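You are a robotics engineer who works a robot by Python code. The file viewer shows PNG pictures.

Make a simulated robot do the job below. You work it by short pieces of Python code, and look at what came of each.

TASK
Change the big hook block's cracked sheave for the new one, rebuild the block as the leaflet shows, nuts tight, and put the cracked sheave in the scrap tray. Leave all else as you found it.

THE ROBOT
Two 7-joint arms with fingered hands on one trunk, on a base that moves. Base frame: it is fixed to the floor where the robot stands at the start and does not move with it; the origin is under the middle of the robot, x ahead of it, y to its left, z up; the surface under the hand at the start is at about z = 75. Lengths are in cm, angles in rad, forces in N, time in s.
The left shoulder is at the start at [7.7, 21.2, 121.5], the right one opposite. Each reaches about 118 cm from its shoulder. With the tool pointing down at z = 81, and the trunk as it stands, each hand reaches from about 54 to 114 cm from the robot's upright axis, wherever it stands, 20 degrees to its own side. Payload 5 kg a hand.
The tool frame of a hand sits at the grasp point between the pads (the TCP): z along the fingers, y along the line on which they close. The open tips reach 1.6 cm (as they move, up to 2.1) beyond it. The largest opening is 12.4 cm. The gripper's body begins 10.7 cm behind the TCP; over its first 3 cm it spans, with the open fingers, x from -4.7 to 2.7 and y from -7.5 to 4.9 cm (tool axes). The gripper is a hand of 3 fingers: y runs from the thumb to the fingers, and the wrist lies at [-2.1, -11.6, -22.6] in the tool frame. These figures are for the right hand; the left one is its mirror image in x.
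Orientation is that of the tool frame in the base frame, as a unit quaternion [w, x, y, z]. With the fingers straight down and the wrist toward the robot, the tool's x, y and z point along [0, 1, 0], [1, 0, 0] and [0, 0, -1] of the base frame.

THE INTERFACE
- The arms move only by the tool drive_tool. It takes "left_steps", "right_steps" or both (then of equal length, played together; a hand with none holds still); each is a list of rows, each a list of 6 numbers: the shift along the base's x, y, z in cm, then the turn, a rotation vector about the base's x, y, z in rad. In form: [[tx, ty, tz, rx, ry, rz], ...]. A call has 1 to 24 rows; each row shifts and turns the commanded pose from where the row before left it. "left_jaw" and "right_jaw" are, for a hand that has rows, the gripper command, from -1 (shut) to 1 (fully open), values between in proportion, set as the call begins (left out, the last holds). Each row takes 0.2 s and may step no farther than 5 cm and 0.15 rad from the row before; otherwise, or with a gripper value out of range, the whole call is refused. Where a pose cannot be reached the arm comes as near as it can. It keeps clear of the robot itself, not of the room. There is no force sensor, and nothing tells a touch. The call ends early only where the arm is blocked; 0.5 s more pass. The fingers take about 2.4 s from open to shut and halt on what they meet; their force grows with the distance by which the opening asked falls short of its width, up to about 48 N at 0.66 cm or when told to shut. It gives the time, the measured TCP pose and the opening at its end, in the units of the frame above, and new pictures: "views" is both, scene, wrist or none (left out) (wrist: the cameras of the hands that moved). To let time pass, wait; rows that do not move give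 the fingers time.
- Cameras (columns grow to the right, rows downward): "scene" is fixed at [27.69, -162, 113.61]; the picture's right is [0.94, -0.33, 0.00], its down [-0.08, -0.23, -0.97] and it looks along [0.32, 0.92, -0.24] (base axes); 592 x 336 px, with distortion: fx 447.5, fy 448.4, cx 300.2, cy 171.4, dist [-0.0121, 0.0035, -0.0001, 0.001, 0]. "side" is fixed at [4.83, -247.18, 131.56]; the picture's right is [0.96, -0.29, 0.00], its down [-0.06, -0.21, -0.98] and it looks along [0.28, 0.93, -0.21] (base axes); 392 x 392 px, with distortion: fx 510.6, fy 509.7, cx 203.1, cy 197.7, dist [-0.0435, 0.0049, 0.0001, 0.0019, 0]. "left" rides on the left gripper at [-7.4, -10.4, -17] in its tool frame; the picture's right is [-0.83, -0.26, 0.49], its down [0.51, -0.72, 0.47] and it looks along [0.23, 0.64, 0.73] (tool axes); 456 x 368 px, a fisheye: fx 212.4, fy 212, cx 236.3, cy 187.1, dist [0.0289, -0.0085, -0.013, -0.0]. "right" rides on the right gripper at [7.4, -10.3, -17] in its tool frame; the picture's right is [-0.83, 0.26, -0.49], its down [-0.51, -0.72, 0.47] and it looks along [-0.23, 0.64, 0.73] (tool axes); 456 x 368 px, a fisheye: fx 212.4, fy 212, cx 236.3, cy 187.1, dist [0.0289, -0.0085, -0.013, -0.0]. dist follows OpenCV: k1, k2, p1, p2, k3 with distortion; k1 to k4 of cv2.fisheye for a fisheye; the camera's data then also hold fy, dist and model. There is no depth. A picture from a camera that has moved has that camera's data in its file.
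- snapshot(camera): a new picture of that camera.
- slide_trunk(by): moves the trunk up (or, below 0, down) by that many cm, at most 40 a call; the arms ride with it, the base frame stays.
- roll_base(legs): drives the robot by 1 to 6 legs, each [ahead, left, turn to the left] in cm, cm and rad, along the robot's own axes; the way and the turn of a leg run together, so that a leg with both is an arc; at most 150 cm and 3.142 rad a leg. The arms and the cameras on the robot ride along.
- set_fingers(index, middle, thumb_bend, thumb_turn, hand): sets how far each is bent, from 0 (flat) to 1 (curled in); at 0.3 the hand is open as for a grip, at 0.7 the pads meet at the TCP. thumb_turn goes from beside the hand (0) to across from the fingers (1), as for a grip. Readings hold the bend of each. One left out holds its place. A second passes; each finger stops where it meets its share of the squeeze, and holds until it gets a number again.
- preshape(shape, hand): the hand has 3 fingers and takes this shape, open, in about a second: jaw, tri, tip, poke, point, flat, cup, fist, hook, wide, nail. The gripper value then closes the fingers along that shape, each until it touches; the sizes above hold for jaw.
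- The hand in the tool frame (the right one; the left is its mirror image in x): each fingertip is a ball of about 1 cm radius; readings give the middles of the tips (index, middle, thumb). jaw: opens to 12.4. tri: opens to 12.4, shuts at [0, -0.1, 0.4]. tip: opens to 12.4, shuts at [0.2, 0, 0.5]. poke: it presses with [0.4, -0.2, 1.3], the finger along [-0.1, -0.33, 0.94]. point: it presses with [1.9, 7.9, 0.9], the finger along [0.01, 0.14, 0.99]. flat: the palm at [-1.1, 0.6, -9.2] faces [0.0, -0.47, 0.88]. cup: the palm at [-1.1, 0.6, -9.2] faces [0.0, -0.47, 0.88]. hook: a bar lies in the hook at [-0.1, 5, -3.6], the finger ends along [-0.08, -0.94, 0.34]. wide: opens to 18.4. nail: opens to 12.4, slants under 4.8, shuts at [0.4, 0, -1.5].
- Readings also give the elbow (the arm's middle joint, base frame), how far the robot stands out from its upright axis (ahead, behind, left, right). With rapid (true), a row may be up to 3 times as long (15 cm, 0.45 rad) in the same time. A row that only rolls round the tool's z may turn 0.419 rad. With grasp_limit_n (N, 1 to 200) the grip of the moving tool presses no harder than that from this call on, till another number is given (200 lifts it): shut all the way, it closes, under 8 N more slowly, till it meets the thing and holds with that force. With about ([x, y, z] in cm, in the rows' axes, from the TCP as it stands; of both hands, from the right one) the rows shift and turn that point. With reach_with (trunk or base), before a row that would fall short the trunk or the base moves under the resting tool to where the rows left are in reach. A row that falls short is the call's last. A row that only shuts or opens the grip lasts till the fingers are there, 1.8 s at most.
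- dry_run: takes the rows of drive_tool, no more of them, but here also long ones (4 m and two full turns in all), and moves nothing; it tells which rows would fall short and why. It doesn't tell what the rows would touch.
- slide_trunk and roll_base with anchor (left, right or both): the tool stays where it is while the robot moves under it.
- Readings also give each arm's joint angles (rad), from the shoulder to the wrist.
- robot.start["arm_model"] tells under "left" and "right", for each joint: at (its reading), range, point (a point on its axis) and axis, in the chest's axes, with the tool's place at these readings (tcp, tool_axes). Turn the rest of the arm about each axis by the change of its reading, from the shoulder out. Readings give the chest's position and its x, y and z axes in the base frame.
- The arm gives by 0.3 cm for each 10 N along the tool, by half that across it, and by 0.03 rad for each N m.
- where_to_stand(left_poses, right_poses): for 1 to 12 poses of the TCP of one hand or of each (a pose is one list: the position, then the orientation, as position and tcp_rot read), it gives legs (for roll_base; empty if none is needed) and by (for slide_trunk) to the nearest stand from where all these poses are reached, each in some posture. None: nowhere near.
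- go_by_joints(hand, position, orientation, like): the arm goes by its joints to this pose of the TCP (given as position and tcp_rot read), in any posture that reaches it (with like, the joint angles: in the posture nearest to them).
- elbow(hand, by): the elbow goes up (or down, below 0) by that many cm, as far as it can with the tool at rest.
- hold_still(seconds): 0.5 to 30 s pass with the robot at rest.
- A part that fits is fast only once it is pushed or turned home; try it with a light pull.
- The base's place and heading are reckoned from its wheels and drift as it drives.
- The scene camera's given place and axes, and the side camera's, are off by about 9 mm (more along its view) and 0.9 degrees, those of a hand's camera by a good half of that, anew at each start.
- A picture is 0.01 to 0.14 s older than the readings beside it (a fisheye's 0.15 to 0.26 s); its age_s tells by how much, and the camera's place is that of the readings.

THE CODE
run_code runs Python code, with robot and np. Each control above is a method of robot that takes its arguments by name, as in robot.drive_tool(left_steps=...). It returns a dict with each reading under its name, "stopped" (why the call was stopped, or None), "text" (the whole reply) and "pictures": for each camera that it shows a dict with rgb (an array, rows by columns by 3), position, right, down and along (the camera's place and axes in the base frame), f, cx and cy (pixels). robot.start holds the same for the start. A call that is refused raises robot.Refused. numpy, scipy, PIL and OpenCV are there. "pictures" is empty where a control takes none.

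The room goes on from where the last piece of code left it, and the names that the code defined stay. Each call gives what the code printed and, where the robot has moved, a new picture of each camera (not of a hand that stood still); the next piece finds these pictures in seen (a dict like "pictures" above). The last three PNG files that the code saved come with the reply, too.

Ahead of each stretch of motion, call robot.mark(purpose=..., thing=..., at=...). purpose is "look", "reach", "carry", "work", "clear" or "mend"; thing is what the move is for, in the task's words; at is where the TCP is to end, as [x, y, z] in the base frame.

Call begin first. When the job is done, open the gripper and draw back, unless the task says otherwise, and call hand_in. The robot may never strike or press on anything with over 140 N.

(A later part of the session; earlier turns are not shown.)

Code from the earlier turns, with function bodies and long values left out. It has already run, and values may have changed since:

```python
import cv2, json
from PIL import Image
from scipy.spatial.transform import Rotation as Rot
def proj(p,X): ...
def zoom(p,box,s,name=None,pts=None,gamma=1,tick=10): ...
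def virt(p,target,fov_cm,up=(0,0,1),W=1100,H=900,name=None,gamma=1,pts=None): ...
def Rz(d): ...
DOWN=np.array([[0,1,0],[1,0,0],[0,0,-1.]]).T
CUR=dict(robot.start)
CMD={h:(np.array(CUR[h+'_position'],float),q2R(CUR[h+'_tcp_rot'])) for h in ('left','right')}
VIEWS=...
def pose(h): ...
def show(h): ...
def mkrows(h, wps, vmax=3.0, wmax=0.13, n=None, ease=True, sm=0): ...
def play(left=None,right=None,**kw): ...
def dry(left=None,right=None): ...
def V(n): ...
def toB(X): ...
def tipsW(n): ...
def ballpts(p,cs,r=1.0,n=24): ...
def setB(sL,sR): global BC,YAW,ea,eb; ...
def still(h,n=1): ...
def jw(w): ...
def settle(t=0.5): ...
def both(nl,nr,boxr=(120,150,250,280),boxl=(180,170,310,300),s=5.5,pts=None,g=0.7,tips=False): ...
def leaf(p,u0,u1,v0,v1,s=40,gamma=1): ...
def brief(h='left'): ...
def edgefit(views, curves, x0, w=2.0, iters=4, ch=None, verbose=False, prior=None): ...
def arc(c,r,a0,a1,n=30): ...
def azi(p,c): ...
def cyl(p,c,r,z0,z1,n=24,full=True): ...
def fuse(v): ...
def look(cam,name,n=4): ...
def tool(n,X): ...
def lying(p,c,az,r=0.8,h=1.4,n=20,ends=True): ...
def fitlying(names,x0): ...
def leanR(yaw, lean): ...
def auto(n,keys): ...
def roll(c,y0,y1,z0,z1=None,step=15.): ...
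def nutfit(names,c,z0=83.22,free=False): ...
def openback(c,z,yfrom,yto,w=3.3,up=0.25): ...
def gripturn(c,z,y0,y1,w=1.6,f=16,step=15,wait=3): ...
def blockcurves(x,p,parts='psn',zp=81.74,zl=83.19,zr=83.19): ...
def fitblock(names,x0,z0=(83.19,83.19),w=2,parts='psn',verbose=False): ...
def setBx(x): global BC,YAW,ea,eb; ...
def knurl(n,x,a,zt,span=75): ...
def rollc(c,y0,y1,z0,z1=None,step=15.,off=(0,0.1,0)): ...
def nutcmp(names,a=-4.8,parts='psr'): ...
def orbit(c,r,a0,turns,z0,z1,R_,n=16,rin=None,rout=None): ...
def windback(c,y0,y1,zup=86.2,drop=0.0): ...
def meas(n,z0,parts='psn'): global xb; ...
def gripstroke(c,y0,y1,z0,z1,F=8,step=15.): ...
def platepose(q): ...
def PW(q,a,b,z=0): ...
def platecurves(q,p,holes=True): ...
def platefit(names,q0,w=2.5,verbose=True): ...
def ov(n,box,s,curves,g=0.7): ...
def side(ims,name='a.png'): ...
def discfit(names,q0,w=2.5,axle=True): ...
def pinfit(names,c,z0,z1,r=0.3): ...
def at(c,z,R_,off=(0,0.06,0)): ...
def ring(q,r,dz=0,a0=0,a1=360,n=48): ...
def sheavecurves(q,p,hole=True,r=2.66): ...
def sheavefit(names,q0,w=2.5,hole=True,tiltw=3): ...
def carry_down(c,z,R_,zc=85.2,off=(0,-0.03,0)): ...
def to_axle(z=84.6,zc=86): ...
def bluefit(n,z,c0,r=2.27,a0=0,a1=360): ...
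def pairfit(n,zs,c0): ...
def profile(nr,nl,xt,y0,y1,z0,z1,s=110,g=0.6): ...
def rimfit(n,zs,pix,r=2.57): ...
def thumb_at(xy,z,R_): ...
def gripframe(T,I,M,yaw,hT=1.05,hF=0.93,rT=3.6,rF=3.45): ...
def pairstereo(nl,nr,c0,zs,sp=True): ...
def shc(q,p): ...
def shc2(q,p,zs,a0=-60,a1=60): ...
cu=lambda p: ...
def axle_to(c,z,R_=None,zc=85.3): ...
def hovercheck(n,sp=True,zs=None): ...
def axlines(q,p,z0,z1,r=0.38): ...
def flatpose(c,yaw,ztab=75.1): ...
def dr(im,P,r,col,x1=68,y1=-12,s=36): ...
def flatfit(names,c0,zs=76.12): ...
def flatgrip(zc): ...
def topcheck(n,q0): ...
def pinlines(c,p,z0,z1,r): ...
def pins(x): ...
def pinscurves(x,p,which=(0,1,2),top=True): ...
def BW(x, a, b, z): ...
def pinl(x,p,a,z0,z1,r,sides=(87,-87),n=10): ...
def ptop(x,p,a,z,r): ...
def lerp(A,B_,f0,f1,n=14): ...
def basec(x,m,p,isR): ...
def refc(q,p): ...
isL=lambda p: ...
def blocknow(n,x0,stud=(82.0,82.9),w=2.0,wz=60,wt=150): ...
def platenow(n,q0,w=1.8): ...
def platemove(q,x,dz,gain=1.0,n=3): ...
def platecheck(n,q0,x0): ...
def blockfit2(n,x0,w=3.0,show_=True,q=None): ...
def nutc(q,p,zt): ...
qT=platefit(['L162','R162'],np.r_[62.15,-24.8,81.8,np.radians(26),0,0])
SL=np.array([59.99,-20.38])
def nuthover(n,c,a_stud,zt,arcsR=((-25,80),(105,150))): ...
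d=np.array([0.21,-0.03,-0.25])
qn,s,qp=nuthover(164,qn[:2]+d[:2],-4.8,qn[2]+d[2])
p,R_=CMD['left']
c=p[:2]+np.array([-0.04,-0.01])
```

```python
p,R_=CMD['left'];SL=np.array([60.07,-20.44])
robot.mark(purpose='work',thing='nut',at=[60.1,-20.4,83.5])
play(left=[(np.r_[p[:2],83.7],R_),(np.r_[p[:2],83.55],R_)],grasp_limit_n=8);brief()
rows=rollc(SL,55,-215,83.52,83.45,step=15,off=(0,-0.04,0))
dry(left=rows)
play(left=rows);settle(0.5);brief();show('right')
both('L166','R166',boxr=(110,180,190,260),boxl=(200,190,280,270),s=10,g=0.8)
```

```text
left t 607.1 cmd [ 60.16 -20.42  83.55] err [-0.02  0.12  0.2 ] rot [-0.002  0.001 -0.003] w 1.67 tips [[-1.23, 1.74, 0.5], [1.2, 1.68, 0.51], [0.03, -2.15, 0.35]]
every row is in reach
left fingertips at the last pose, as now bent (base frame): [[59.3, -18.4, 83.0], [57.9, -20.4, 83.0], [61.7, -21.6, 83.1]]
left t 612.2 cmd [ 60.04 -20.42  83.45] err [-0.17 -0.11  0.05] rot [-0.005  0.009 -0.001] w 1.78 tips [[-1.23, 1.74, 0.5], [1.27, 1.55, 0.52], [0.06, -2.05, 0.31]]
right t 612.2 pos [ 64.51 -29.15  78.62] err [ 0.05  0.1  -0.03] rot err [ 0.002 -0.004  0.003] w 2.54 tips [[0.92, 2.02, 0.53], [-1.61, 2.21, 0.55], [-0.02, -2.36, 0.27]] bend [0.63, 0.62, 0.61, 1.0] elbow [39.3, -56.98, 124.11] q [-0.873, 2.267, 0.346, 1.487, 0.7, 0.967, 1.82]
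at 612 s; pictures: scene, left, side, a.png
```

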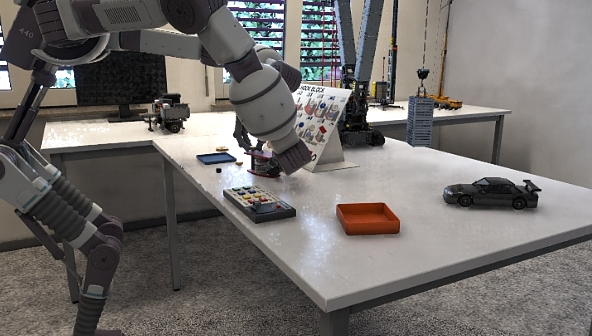

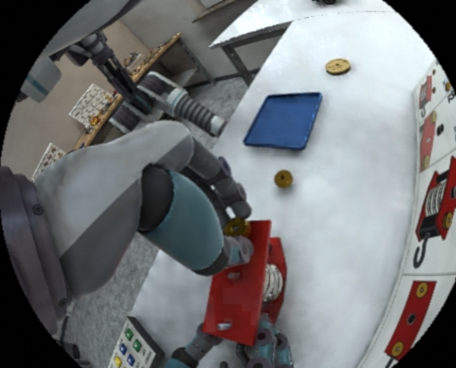

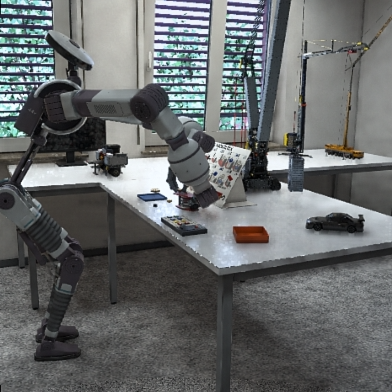

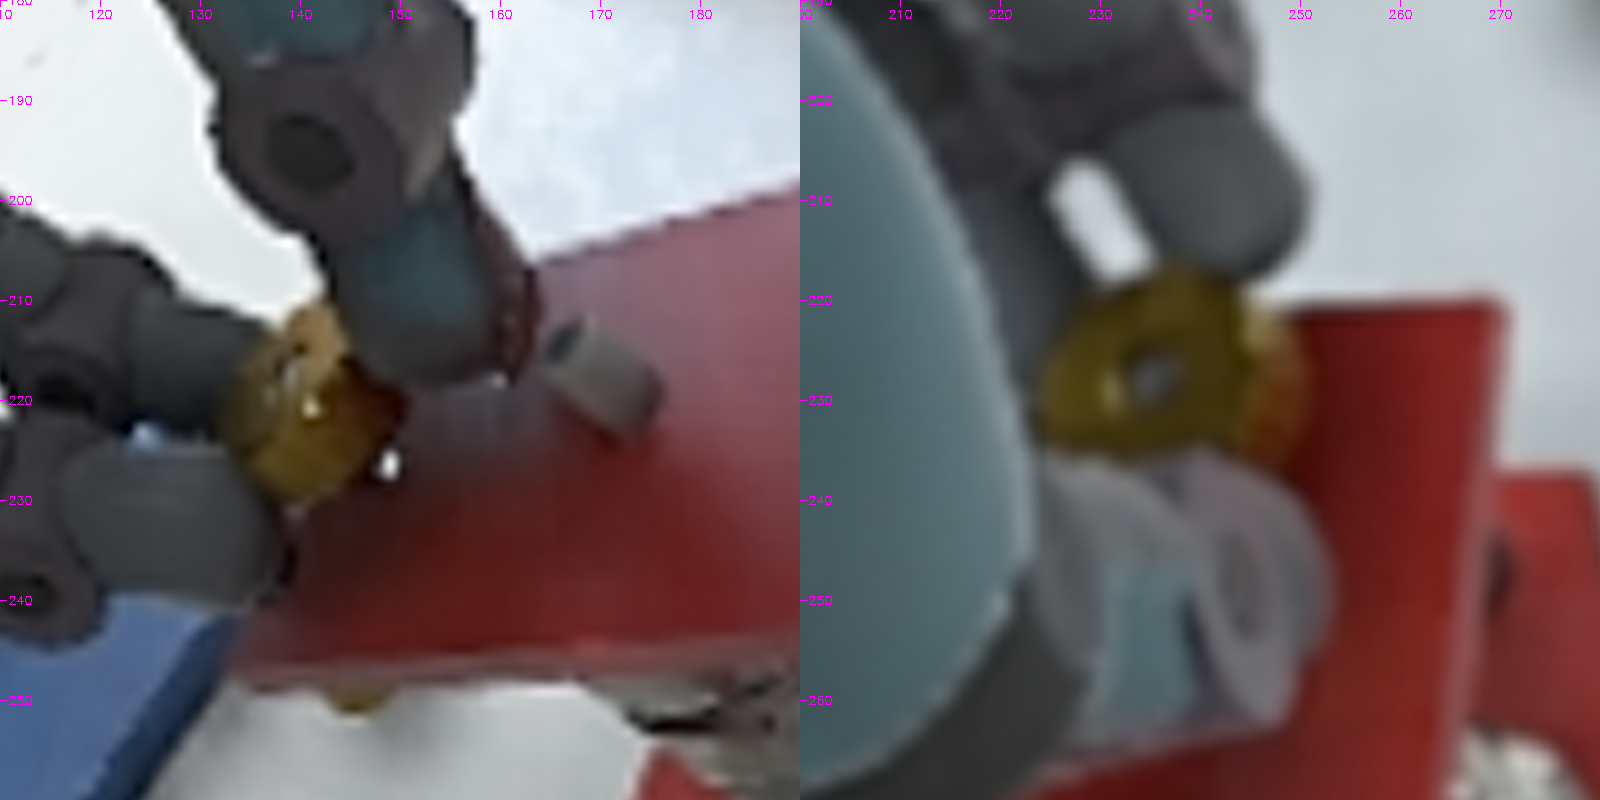

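```python
windback(SL,-215,55,86.0);settle(0.5);brief()
def nutstate(n,a_stud,z0=83.4,keep=[]):
    look('left','L%d'%n);look('right','R%d'%n);l,r=V('L%d'%n),V('R%d'%n)
    global qT
    qp=edgefit([l,r],lambda q,p:platecurves(np.r_[q,0,0],p,False),qT[:4],w=2.5,iters=6);qp=np.r_[qp,0,0];qT=qp
    s0=PW(qp,a_stud,0)
    q=edgefit([l,r],lambda q,p:cyl(p,q,1.28,q[2]-0.92,q[2]),[s0[0],s0[1],z0],w=2,iters=6,prior=lambda q:[(q[0]-s0[0])*10,(q[1]-s0[1])*10])
    qr_=edgefit([r],lambda q,p:platecurves(np.r_[q[:2],qp[2],q[2],0,0],p,False),[qp[0],qp[1],qp[3]],w=2,iters=5);s1=PW(np.r_[qr_[:2],qp[2],qr_[2],0,0],a_stud,0)
    q1=edgefit([r],lambda q,p:cyl(p,q,1.28,q[2]-0.92,q[2]),[s1[0],s1[1],z0],w=2,iters=6,prior=lambda q:[(q[0]-s1[0])*60,(q[1]-s1[1])*60])
    print('plate',qp[:3].round(2),'yaw %.1f'%np.degrees(qp[3]),'stud',s0[:2].round(2),'nut',q.round(2),'nut top over plate %.2f, R only %.2f'%(q[2]-qp[2],q1[2]-qp[2]))
    ims=[]
    for v in(r,l):
        im=virt(v,np.r_[s0[:2],82.8],4.5,W=400,H=360,gamma=0.6);cv2.putText(im,'%d'%n,(5,20),0,0.6,(255,0,255),2);ims.append(im)
    NUTIMS.append(np.vstack(ims));Image.fromarray(np.hstack(NUTIMS[-4:])).save('a.png');return q,s0
NUTIMS=[]
q,s0=nutstate(167,-4.8)
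```

```text
left t 618.7 cmd [ 60.07 -20.44  86.  ] err [-0.05  0.03  0.08] rot [-0.003 -0.003 -0.   ] w 3.53 tips [[-1.16, 2.62, 0.45], [1.35, 2.68, 0.41], [0.03, -2.77, 0.28]]
plate [ 62.05 -24.79  81.87] yaw 26.4 stud [ 59.92 -20.49] nut [ 59.93 -20.65  83.6 ] nut top over plate 1.73, R only 1.68
at 619 s; pictures: scene, left, side, a.png
```

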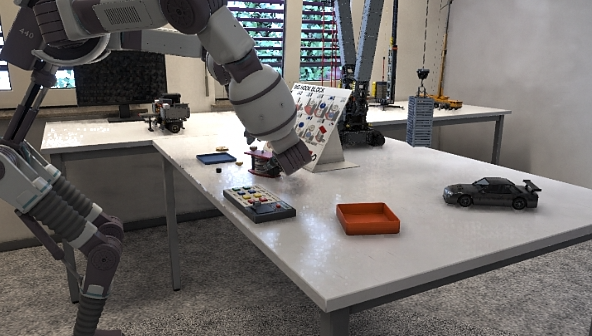

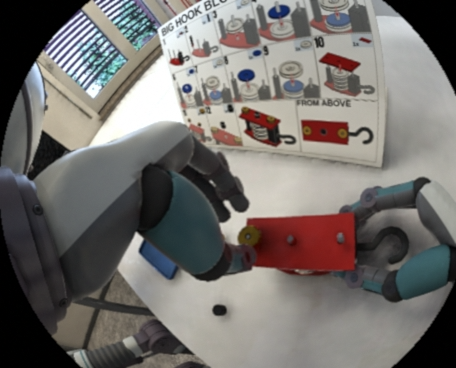

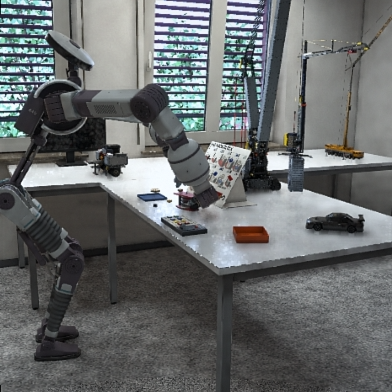

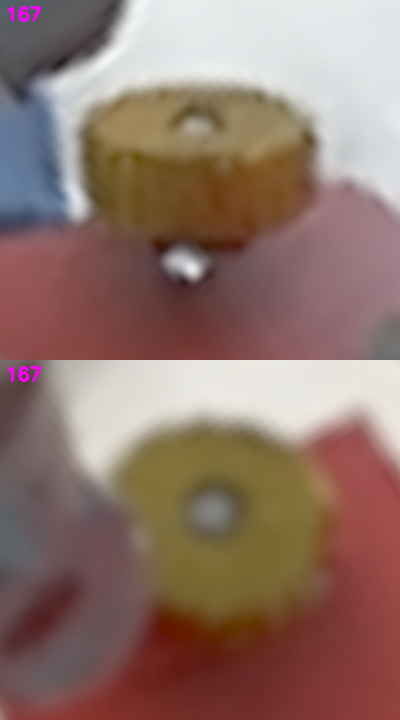

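```python
def stroke(c,z0,z1,F=8,y0=55,y1=-215,step=15.):
    R_=Rz(y0)@DOWN;off=(0,-0.03,0)
    play(left=mkrows('left',[(np.r_[c,z0]-R_@np.array(off),R_)],n=4))
    play(left=still('left',2),left_jaw=-1,grasp_limit_n=F);brief()
    play(left=rollc(c,y0,y1,z0-0.03,z1,step=step,off=off));brief()
SL=np.array([60.05,-20.48])
robot.mark(purpose='work',thing='nut',at=[60.05,-20.5,83.5])
stroke(SL,83.58,83.45);windback(SL,-215,55,86.0)
stroke(SL,83.52,83.39);windback(SL,-215,55,86.0);settle(0.5)
q,s0=nutstate(168,-4.8);show('right')
```

```text
left t 621.7 cmd [ 60.07 -20.46  83.58] err [-0.01 -0.04 -0.08] rot [-0.003 -0.003 -0.   ] w 1.89 tips [[-1.14, 1.7, 0.43], [1.18, 1.6, 0.51], [-0.01, -2.29, 0.25]]
left t 626.9 cmd [ 60.03 -20.46  83.45] err [-0.02  0.04  0.01] rot [-0.004 -0.002  0.   ] w 1.65 tips [[-1.22, 1.5, 0.5], [1.35, 1.61, 0.46], [0.14, -2.23, 0.39]]
left t 636.3 cmd [ 60.07 -20.46  83.52] err [ 0.03  0.08 -0.11] rot [-0.002  0.001 -0.003] w 1.73 tips [[-1.18, 1.53, 0.52], [1.15, 1.44, 0.43], [0.06, -2.4, 0.34]]
left t 640.9 cmd [ 60.03 -20.46  83.39] err [ 0.1  -0.04  0.11] rot [-0.001  0.002 -0.001] w 1.59 tips [[-1.34, 1.49, 0.54], [1.33, 1.41, 0.49], [-0.03, -2.24, 0.31]]
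plate [ 62.09 -24.77  81.89] yaw 25.8 stud [ 60.   -20.45] nut [ 60.06 -20.5   83.43] nut top over plate 1.54, R only 1.53
right t 647.8 pos [ 64.61 -29.19  78.65] err [0.15 0.06 0.  ] rot err [ 0.001 -0.001 -0.002] w 2.39 tips [[0.91, 1.98, 0.48], [-1.61, 2.1, 0.54], [-0.07, -2.34, 0.41]] bend [0.64, 0.63, 0.61, 1.0] elbow [39.31, -56.95, 124.15] q [-0.871, 2.265, 0.346, 1.489, 0.7, 0.963, 1.822]
at 648 s; pictures: scene, side, a.png
```

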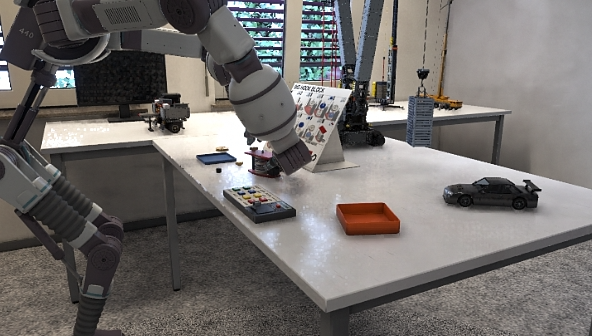

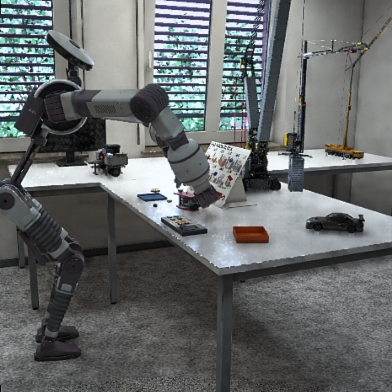

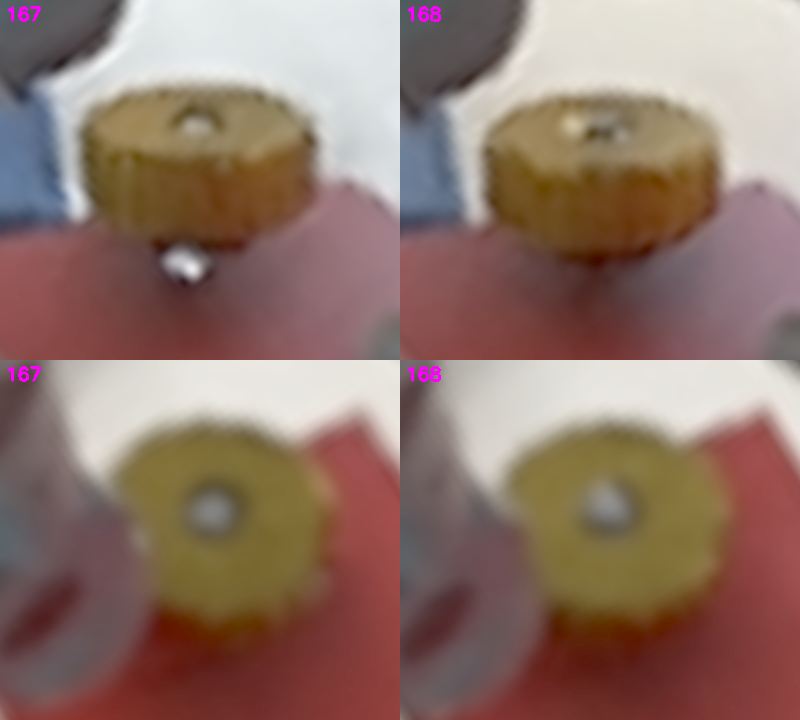

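```python
play(right=still('right',1),right_jaw=-1,grasp_limit_n=30)
def tq():
    p,Rr=pose('left');c,Rc=CMD['left'];e=Rot.from_matrix(Rr@Rc.T).as_rotvec();pr,Rq=pose('right');er=Rot.from_matrix(Rq@CMD['right'][1].T).as_rotvec()
    print('yaw %.0f'%np.degrees(np.arctan2(Rc[1,1],Rc[0,1])),'L rot',e.round(3),'err',(p-c).round(2),'w',CUR['left_grip_width'],'tips',CUR['left_fingertips'],'| R rot',er.round(3),CUR['right_fingertips'])
def strokeseg(c,z0,z1,F,ys,step=15.):
    R_=Rz(ys[0])@DOWN;off=(0,-0.03,0)
    play(left=mkrows('left',[(np.r_[c,z0]-R_@np.array(off),R_)],n=4))
    play(left=still('left',2),left_jaw=-1,grasp_limit_n=F);tq()
    zs=np.linspace(z0-0.03,z1,len(ys))
    for i in range(len(ys)-1):
        play(left=rollc(c,ys[i],ys[i+1],zs[i],zs[i+1],step=step,off=off));tq()
strokeseg(SL,83.5,83.38,10,[55,-125,-215])
both('L169','R169',boxr=(110,180,250,290),boxl=(190,190,300,300),s=7,g=0.8)
print([ (k,round(v.get('t',0))) for k,v in VIEWS.items() if k[0]=='R'][:30])
```

```text
yaw 55 L rot [ 0.001  0.002 -0.   ] err [-0.16 -0.09  0.  ] w 2.08 tips [[-1.24, 2.51, 0.5], [1.33, 1.68, 0.43], [-0.04, -2.08, 0.4]] | R rot [ 0.001 -0.001 -0.002] [[0.93, 1.98, 0.54], [-1.41, 2.13, 0.62], [-0.07, -2.34, 0.41]]
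yaw -125 L rot [-0.008  0.     0.003] err [-0.   -0.08 -0.11] w 2.14 tips [[-1.18, 2.07, 0.42], [1.22, 1.66, 0.38], [-0.1, -1.88, 0.29]] | R rot [0.    0.003 0.003] [[0.93, 1.98, 0.54], [-1.61, 2.12, 0.5], [-0.05, -2.39, 0.29]]
yaw 145 L rot [-0.004 -0.     0.003] err [-0.05 -0.16 -0.06] w 2.18 tips [[-1.2, 1.97, 0.42], [1.22, 1.66, 0.38], [0.0, -1.84, 0.33]] | R rot [0.004 0.002 0.001] [[0.93, 1.98, 0.54], [-1.61, 2.12, 0.5], [0.1, -2.44, 0.31]]
[('R0', 0), ('R1', 0), ('R2', 0), ('R3', 0), ('R4', 0), ('R5', 0), ('R6', 0), ('R7', 0), ('R8', 0), ('R9', 0), ('R10', 0), ('R11', 0), ('R12', 0), ('R13', 0), ('R14', 0), ('R15', 0), ('R16', 0), ('R17', 0), ('R18', 0), ('R19', 0), ('R20', 0), ('R21', 0), ('R22', 0), ('R23', 0), ('R24', 0), ('R25', 0), ('R26_0', 0), ('R26_1', 0), ('R26_2', 0), ('R27', 0)]
at 655 s; pictures: scene, left, side, a.png
```

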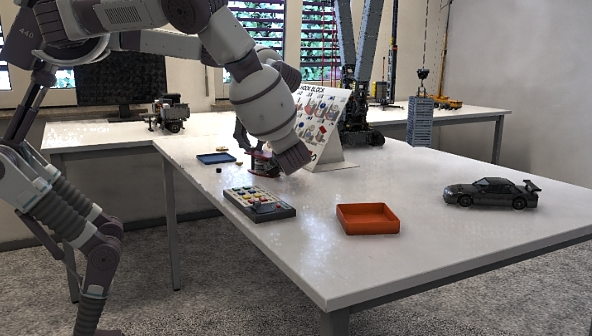

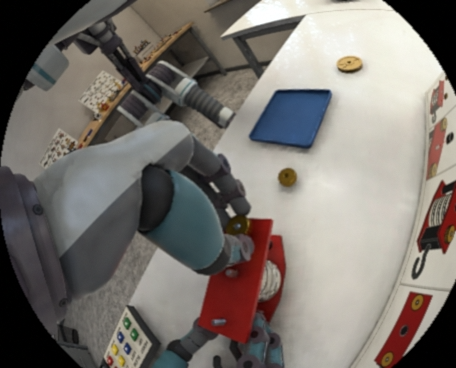

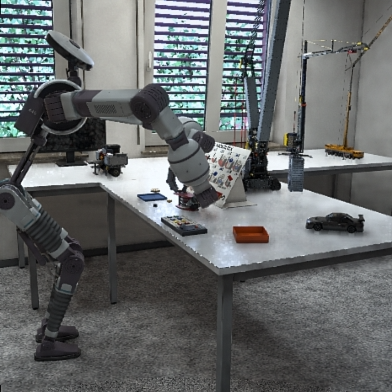

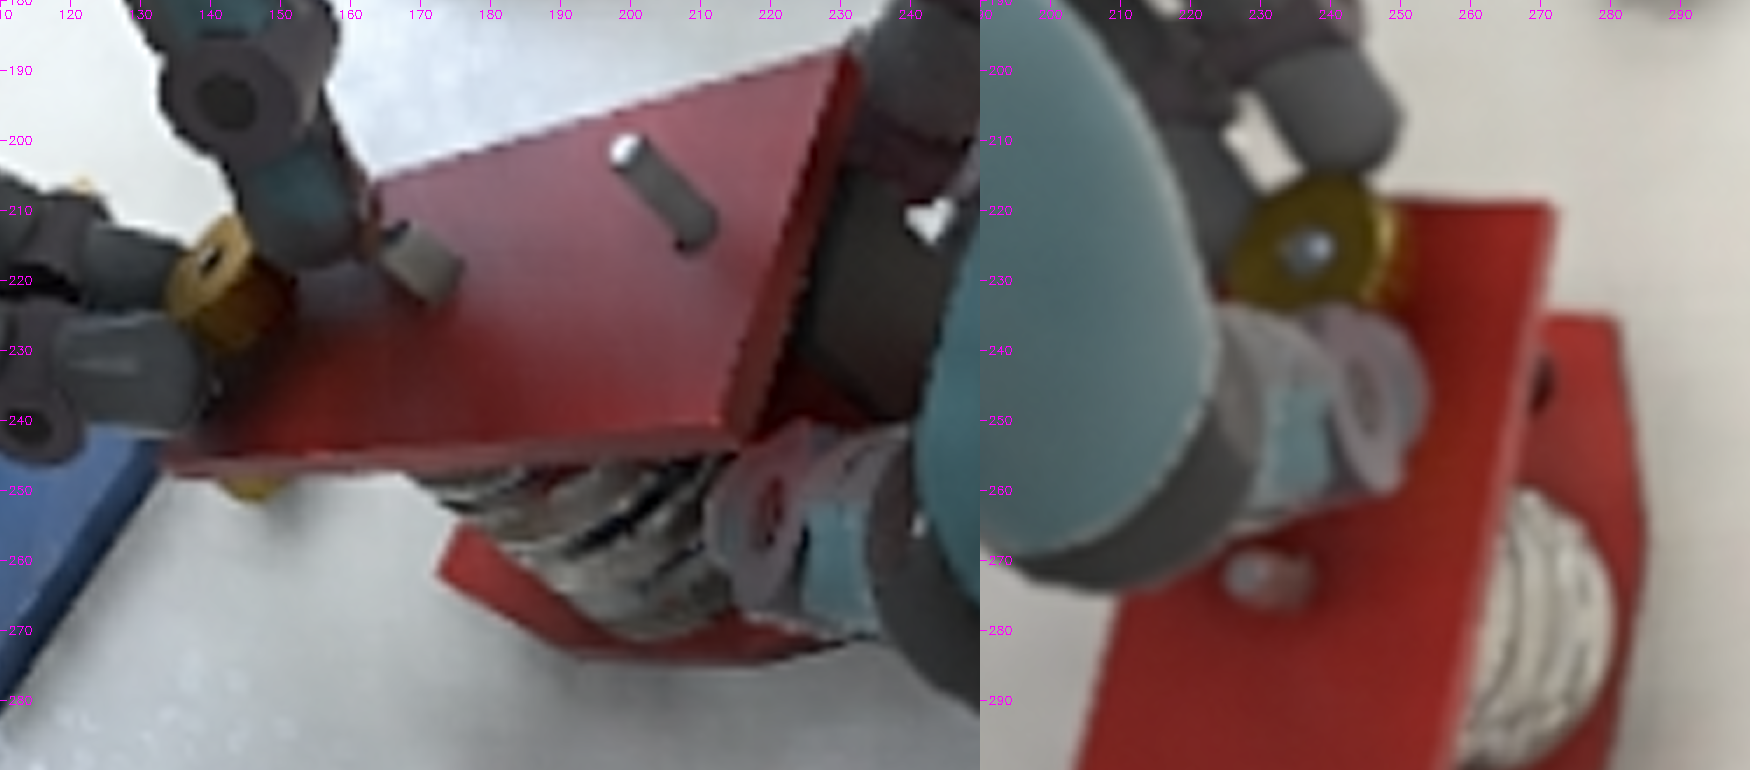

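```python
names=[k for k in VIEWS if k[0]=='R'];print(names)
sel=[n for n in names if n[1:].isdigit() and 10<=int(n[1:])<=100]
ims=[]
for n in sel[::2][:40]:
    im=zoom(V(n),(120,170,250,270),1.7,gamma=0.8,tick=1000);cv2.putText(im,n,(5,20),0,0.6,(255,255,0),2);ims.append(im)
while len(ims)%8: ims.append(ims[-1]*0)
Image.fromarray(np.vstack([np.hstack(ims[i:i+8]) for i in range(0,len(ims),8)])).save('a.png')
```

```text
['R0', 'R1', 'R2', 'R3', 'R4', 'R5', 'R6', 'R7', 'R8', 'R9', 'R10', 'R11', 'R12', 'R13', 'R14', 'R15', 'R16', 'R17', 'R18', 'R19', 'R20', 'R21', 'R22', 'R23', 'R24', 'R25', 'R26_0', 'R26_1', 'R26_2', 'R27', 'R28', 'R29', 'R30', 'R31', 'R32', 'R33', 'R34', 'R35', 'R36', 'R37', 'R38', 'R39', 'R40', 'R41', 'R42', 'R43', 'R44', 'R45', 'R46', 'R47', 'R48', 'R49', 'R50', 'R51', 'R52', 'R53', 'R54', 'R55', 'R56', 'R57', 'R58', 'R59', 'R60', 'R61', 'R62', 'R63', 'R64', 'R65', 'R66', 'R68', 'R69', 'R70', 'R71', 'R72', 'R73', 'R74', 'R75', 'R76', 'R77', 'R78', 'R79', 'R80', 'R81', 'R82', 'R83', 'R84', 'R85', 'R86', 'R87', 'R88', 'R89', 'R90', 'R91', 'R92', 'R93', 'R94', 'R95', 'R96', 'R97', 'R98', 'R99', 'R100', 'R101', 'R102', 'R103', 'R104', 'R105', 'R106', 'R107', 'R108', 'R109', 'R111', 'R113', 'R114', 'R115', 'R116', 'R117', 'R118', 'R120', 'R121', 'R122', 'R123', 'R124', 'R125', 'R126', 'R127', 'R128', 'R129', 'R130', 'R132', 'R133', 'R134', 'R135', 'R136', 'R137', 'R138', 'R139', 'R140', 'R141', 'R142', 'R143', 'R144', 'R145', 'R146', 'R147', 'R148', 'R149', 'R150', 'R151', 'R152', 'R153', 'R154', 'R155', 'R156', 'R157', 'R158', 'R159', 'R160', 'R161', 'R162', 'R163', 'R164', 'R165', 'R166', 'R167', 'R168', 'R169']
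at 655 s; pictures: a.png
```

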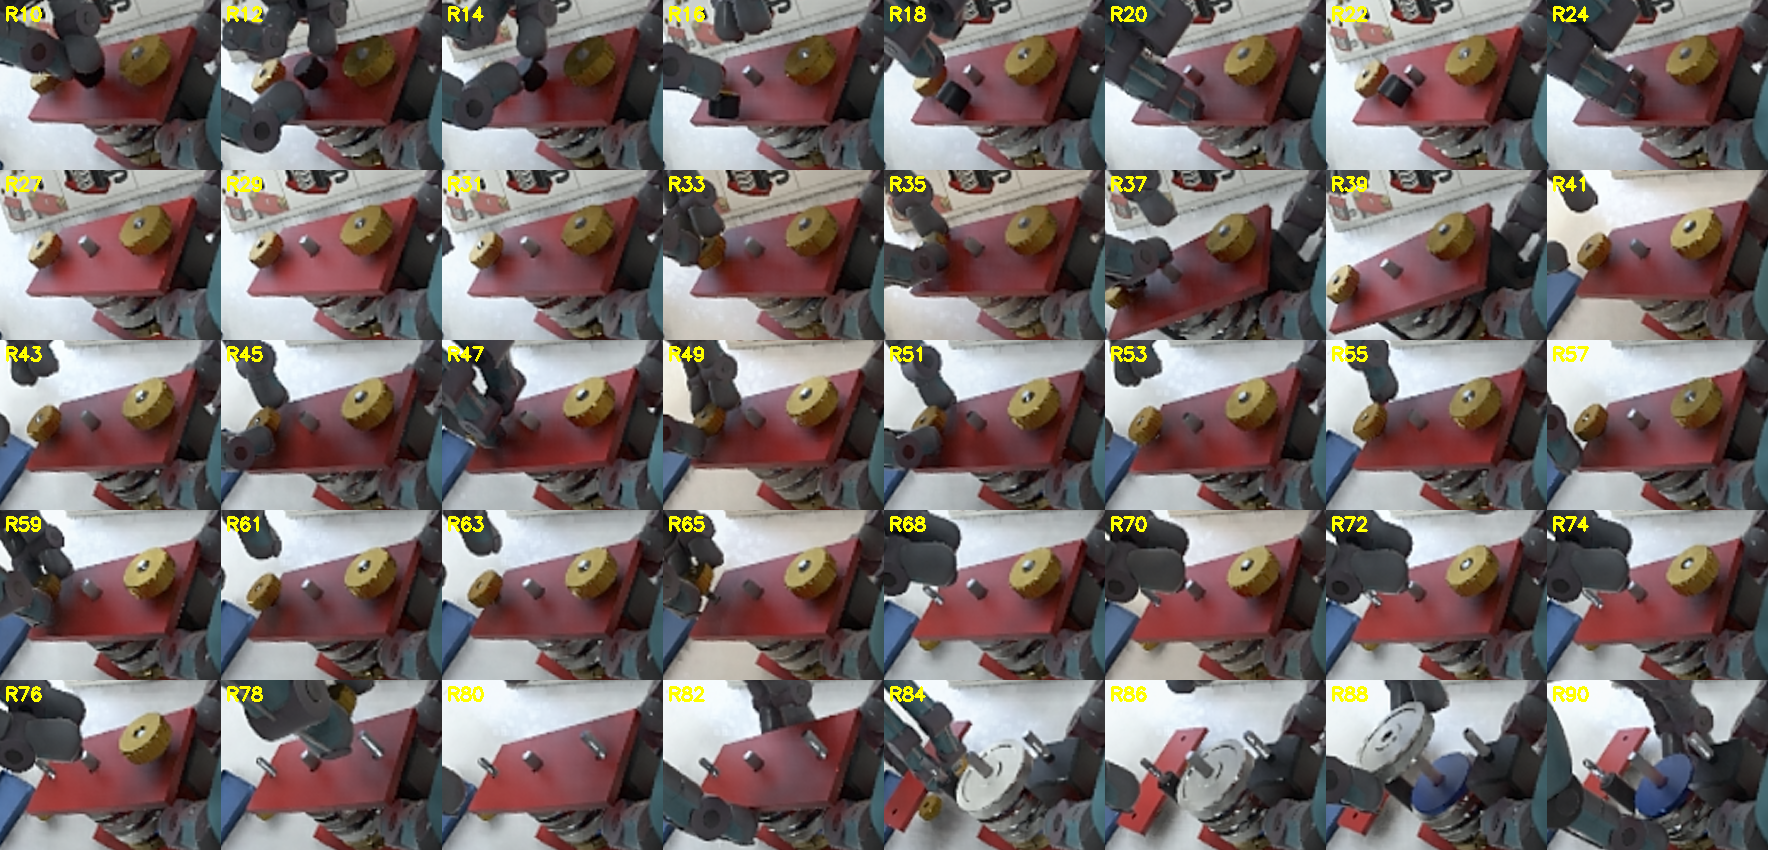

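```python
a=np.hstack([zoom(V(n),(130,185,235,250),8,gamma=0.8) for n in('R80','R162')])
b=np.hstack([zoom(V(n),(130,185,235,250),8,gamma=0.8) for n in('R31','R168')])
Image.fromarray(np.vstack([a,b])).save('a.png')
def rnut(n,a_stud,q0,z0=83.3):
    r=V(n)
    qr_=edgefit([r],lambda q,p:platecurves(np.r_[q[:2],81.8,q[2],0,0],p,False),q0,w=3,iters=7);s1=PW(np.r_[qr_[:2],81.8,qr_[2],0,0],a_stud,0)
    q1=edgefit([r],lambda q,p:cyl(p,q,1.28,q[2]-0.92,q[2]),[s1[0],s1[1],z0],w=2,iters=6,prior=lambda q:[(q[0]-s1[0])*8,(q[1]-s1[1])*60])
    im=virt(r,np.r_[s1[:2],82.8],4.5,W=400,H=360,gamma=0.6);cv2.putText(im,'%s %.2f'%(n,q1[2]-81.8),(5,20),0,0.6,(255,0,255),2);return im,q1[2]-81.8,qr_
q8=[64.0,-25.6,np.radians(8.5)];q26=[62.2,-24.85,np.radians(26.3)]
ims=[rnut(n,-4.8,q)[0] for n,q in(('R27',q8),('R29',q8),('R31',q8),('R168',q26),('R41',q26),('R43',q26),('R53',q26),('R63',q26))]
Image.fromarray(np.vstack([np.hstack(ims[:4]),np.hstack(ims[4:])])).save('b.png')
```

```text
at 655 s; pictures: a.png, b.png
```

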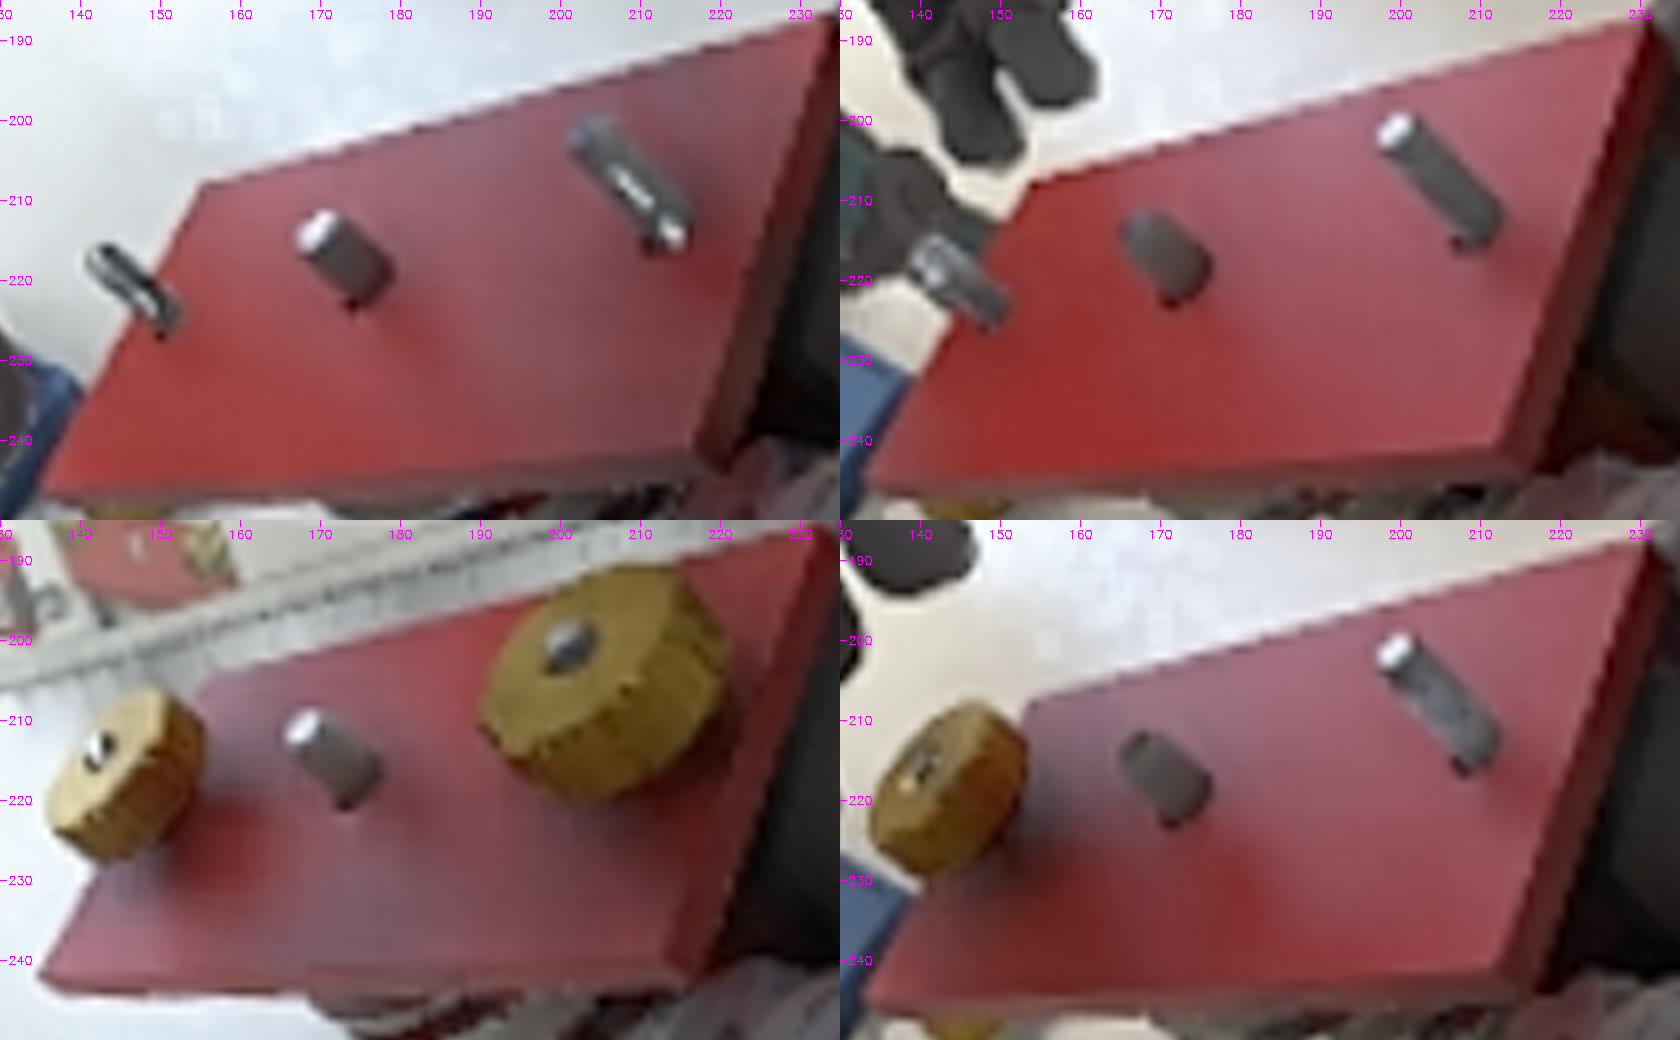

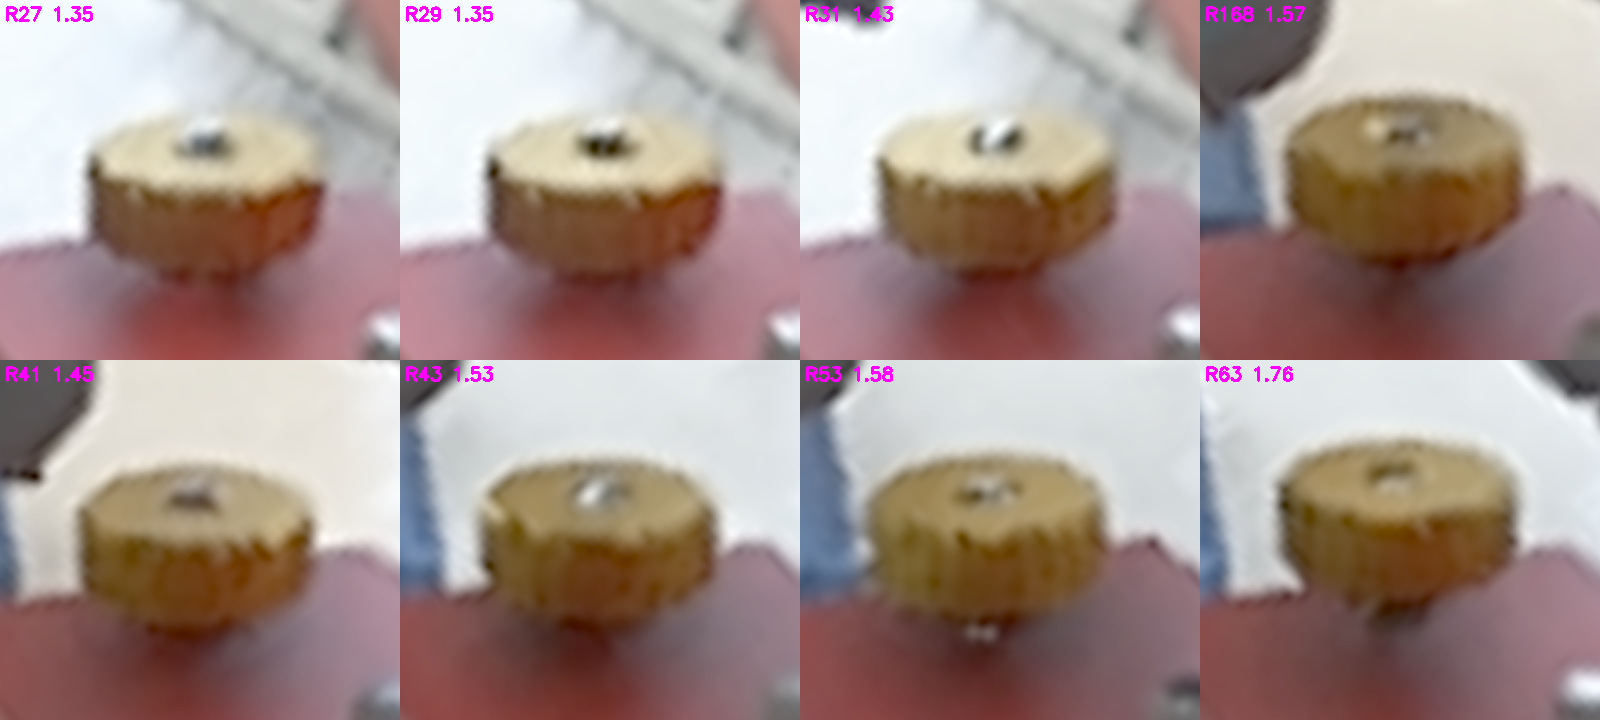

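```python
windback(SL,-215,55,86.0);settle(0.5)
REFL=[rnut('R29',-4.8,q8)[0]]
def nstate(n,a):
    q,s0=nutstate(n,a);im,h,_=rnut('R%d'%n,a,np.r_[qT[:2],qT[3]]);REFL.append(im);print('height %.2f'%h)
    Image.fromarray(np.hstack([REFL[0]]+REFL[1:][-3:])).save('b.png');return s0
REFL.append(rnut('R168',-4.8,q26)[0])
s0=nstate(170,-4.8)
```

```text
plate [ 62.11 -24.91  81.94] yaw 26.5 stud [ 59.98 -20.61] nut [ 59.96 -20.72  83.4 ] nut top over plate 1.46, R only 1.43
height 1.50
at 662 s; pictures: scene, left, side, a.png, b.png
```

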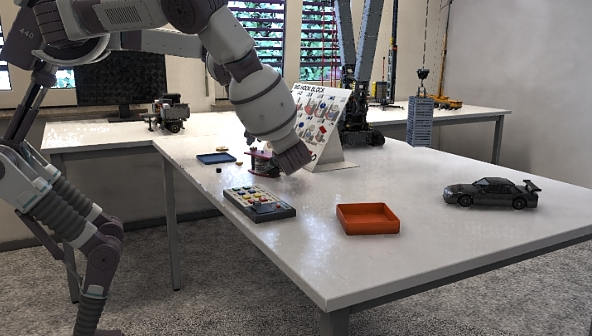

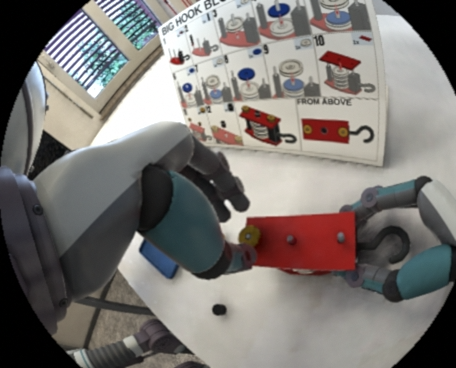

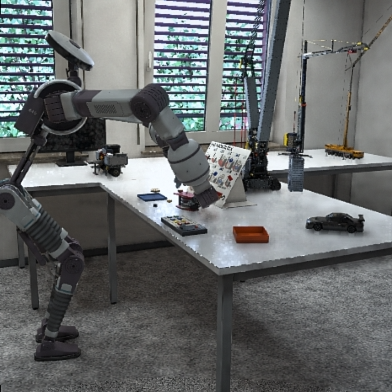

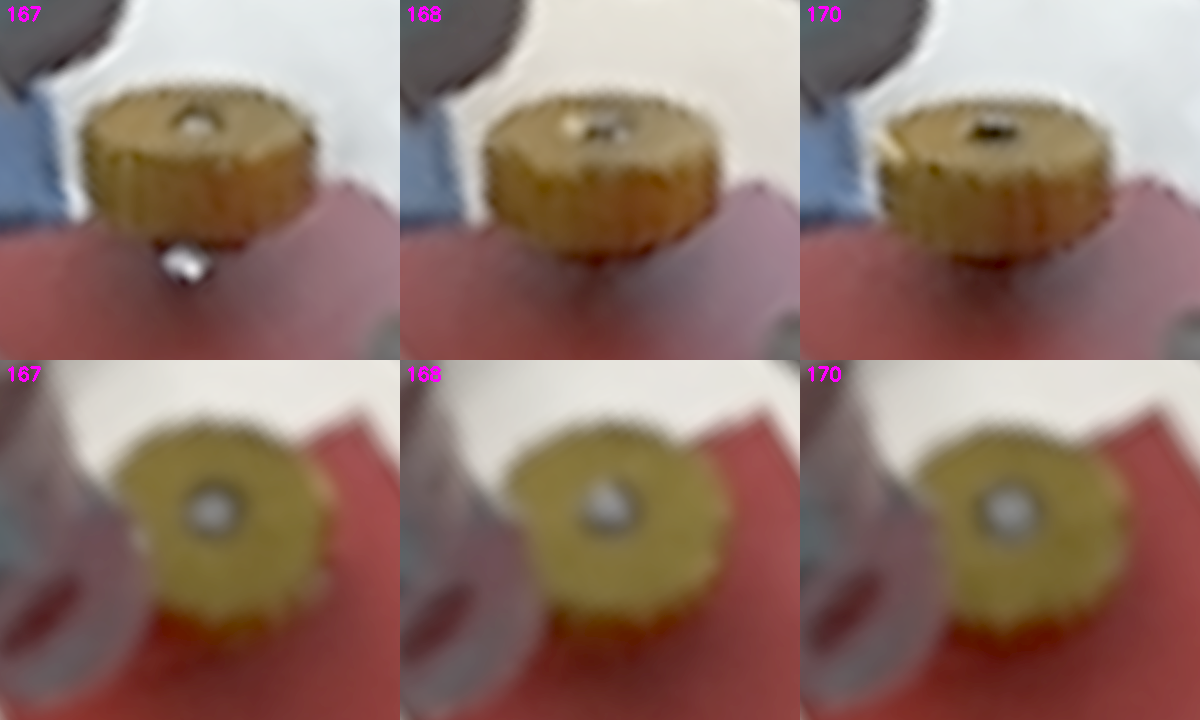

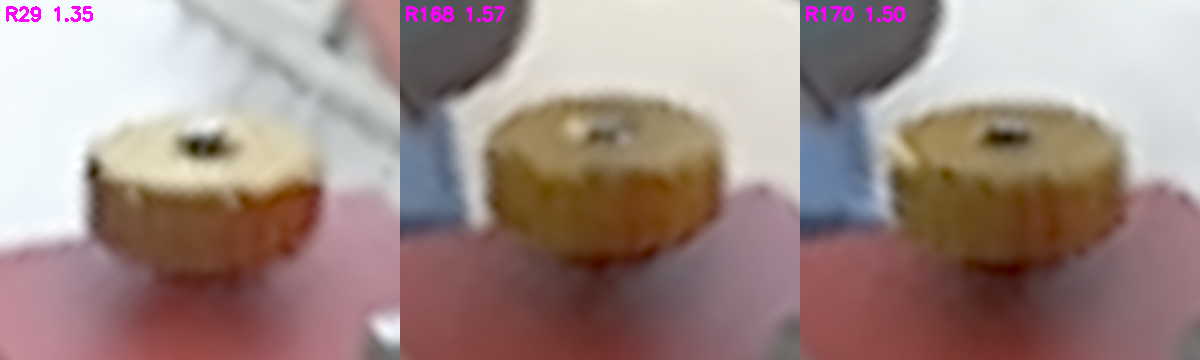

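```python
SL=np.array([60.05,-20.52])
strokeseg(SL,83.58,83.47,10,[55,-215])
windback(SL,-215,55,86.0);settle(0.5)
s0=nstate(171,-4.8)
```

```text
yaw 55 L rot [0.003 0.001 0.005] err [ 0.12  0.19 -0.04] w 1.82 tips [[-1.2, 1.53, 0.55], [1.21, 1.5, 0.55], [-0.08, -2.31, 0.29]] | R rot [-0.001  0.001 -0.002] [[0.93, 1.98, 0.54], [-1.48, 2.07, 0.42], [0.1, -2.44, 0.31]]
yaw 145 L rot [-0.004  0.007 -0.002] err [-0.12  0.01  0.09] w 1.5 tips [[-1.2, 1.53, 0.55], [1.21, 1.5, 0.55], [0.13, -2.19, 0.33]] | R rot [-0.     0.001  0.001] [[0.93, 1.94, 0.54], [-1.48, 2.07, 0.42], [0.1, -2.44, 0.31]]
plate [ 62.06 -24.87  81.93] yaw 26.2 stud [ 59.94 -20.56] nut [ 60.01 -20.59  83.3 ] nut top over plate 1.38, R only 1.37
height 1.43
at 675 s; pictures: scene, side, a.png, b.png
```

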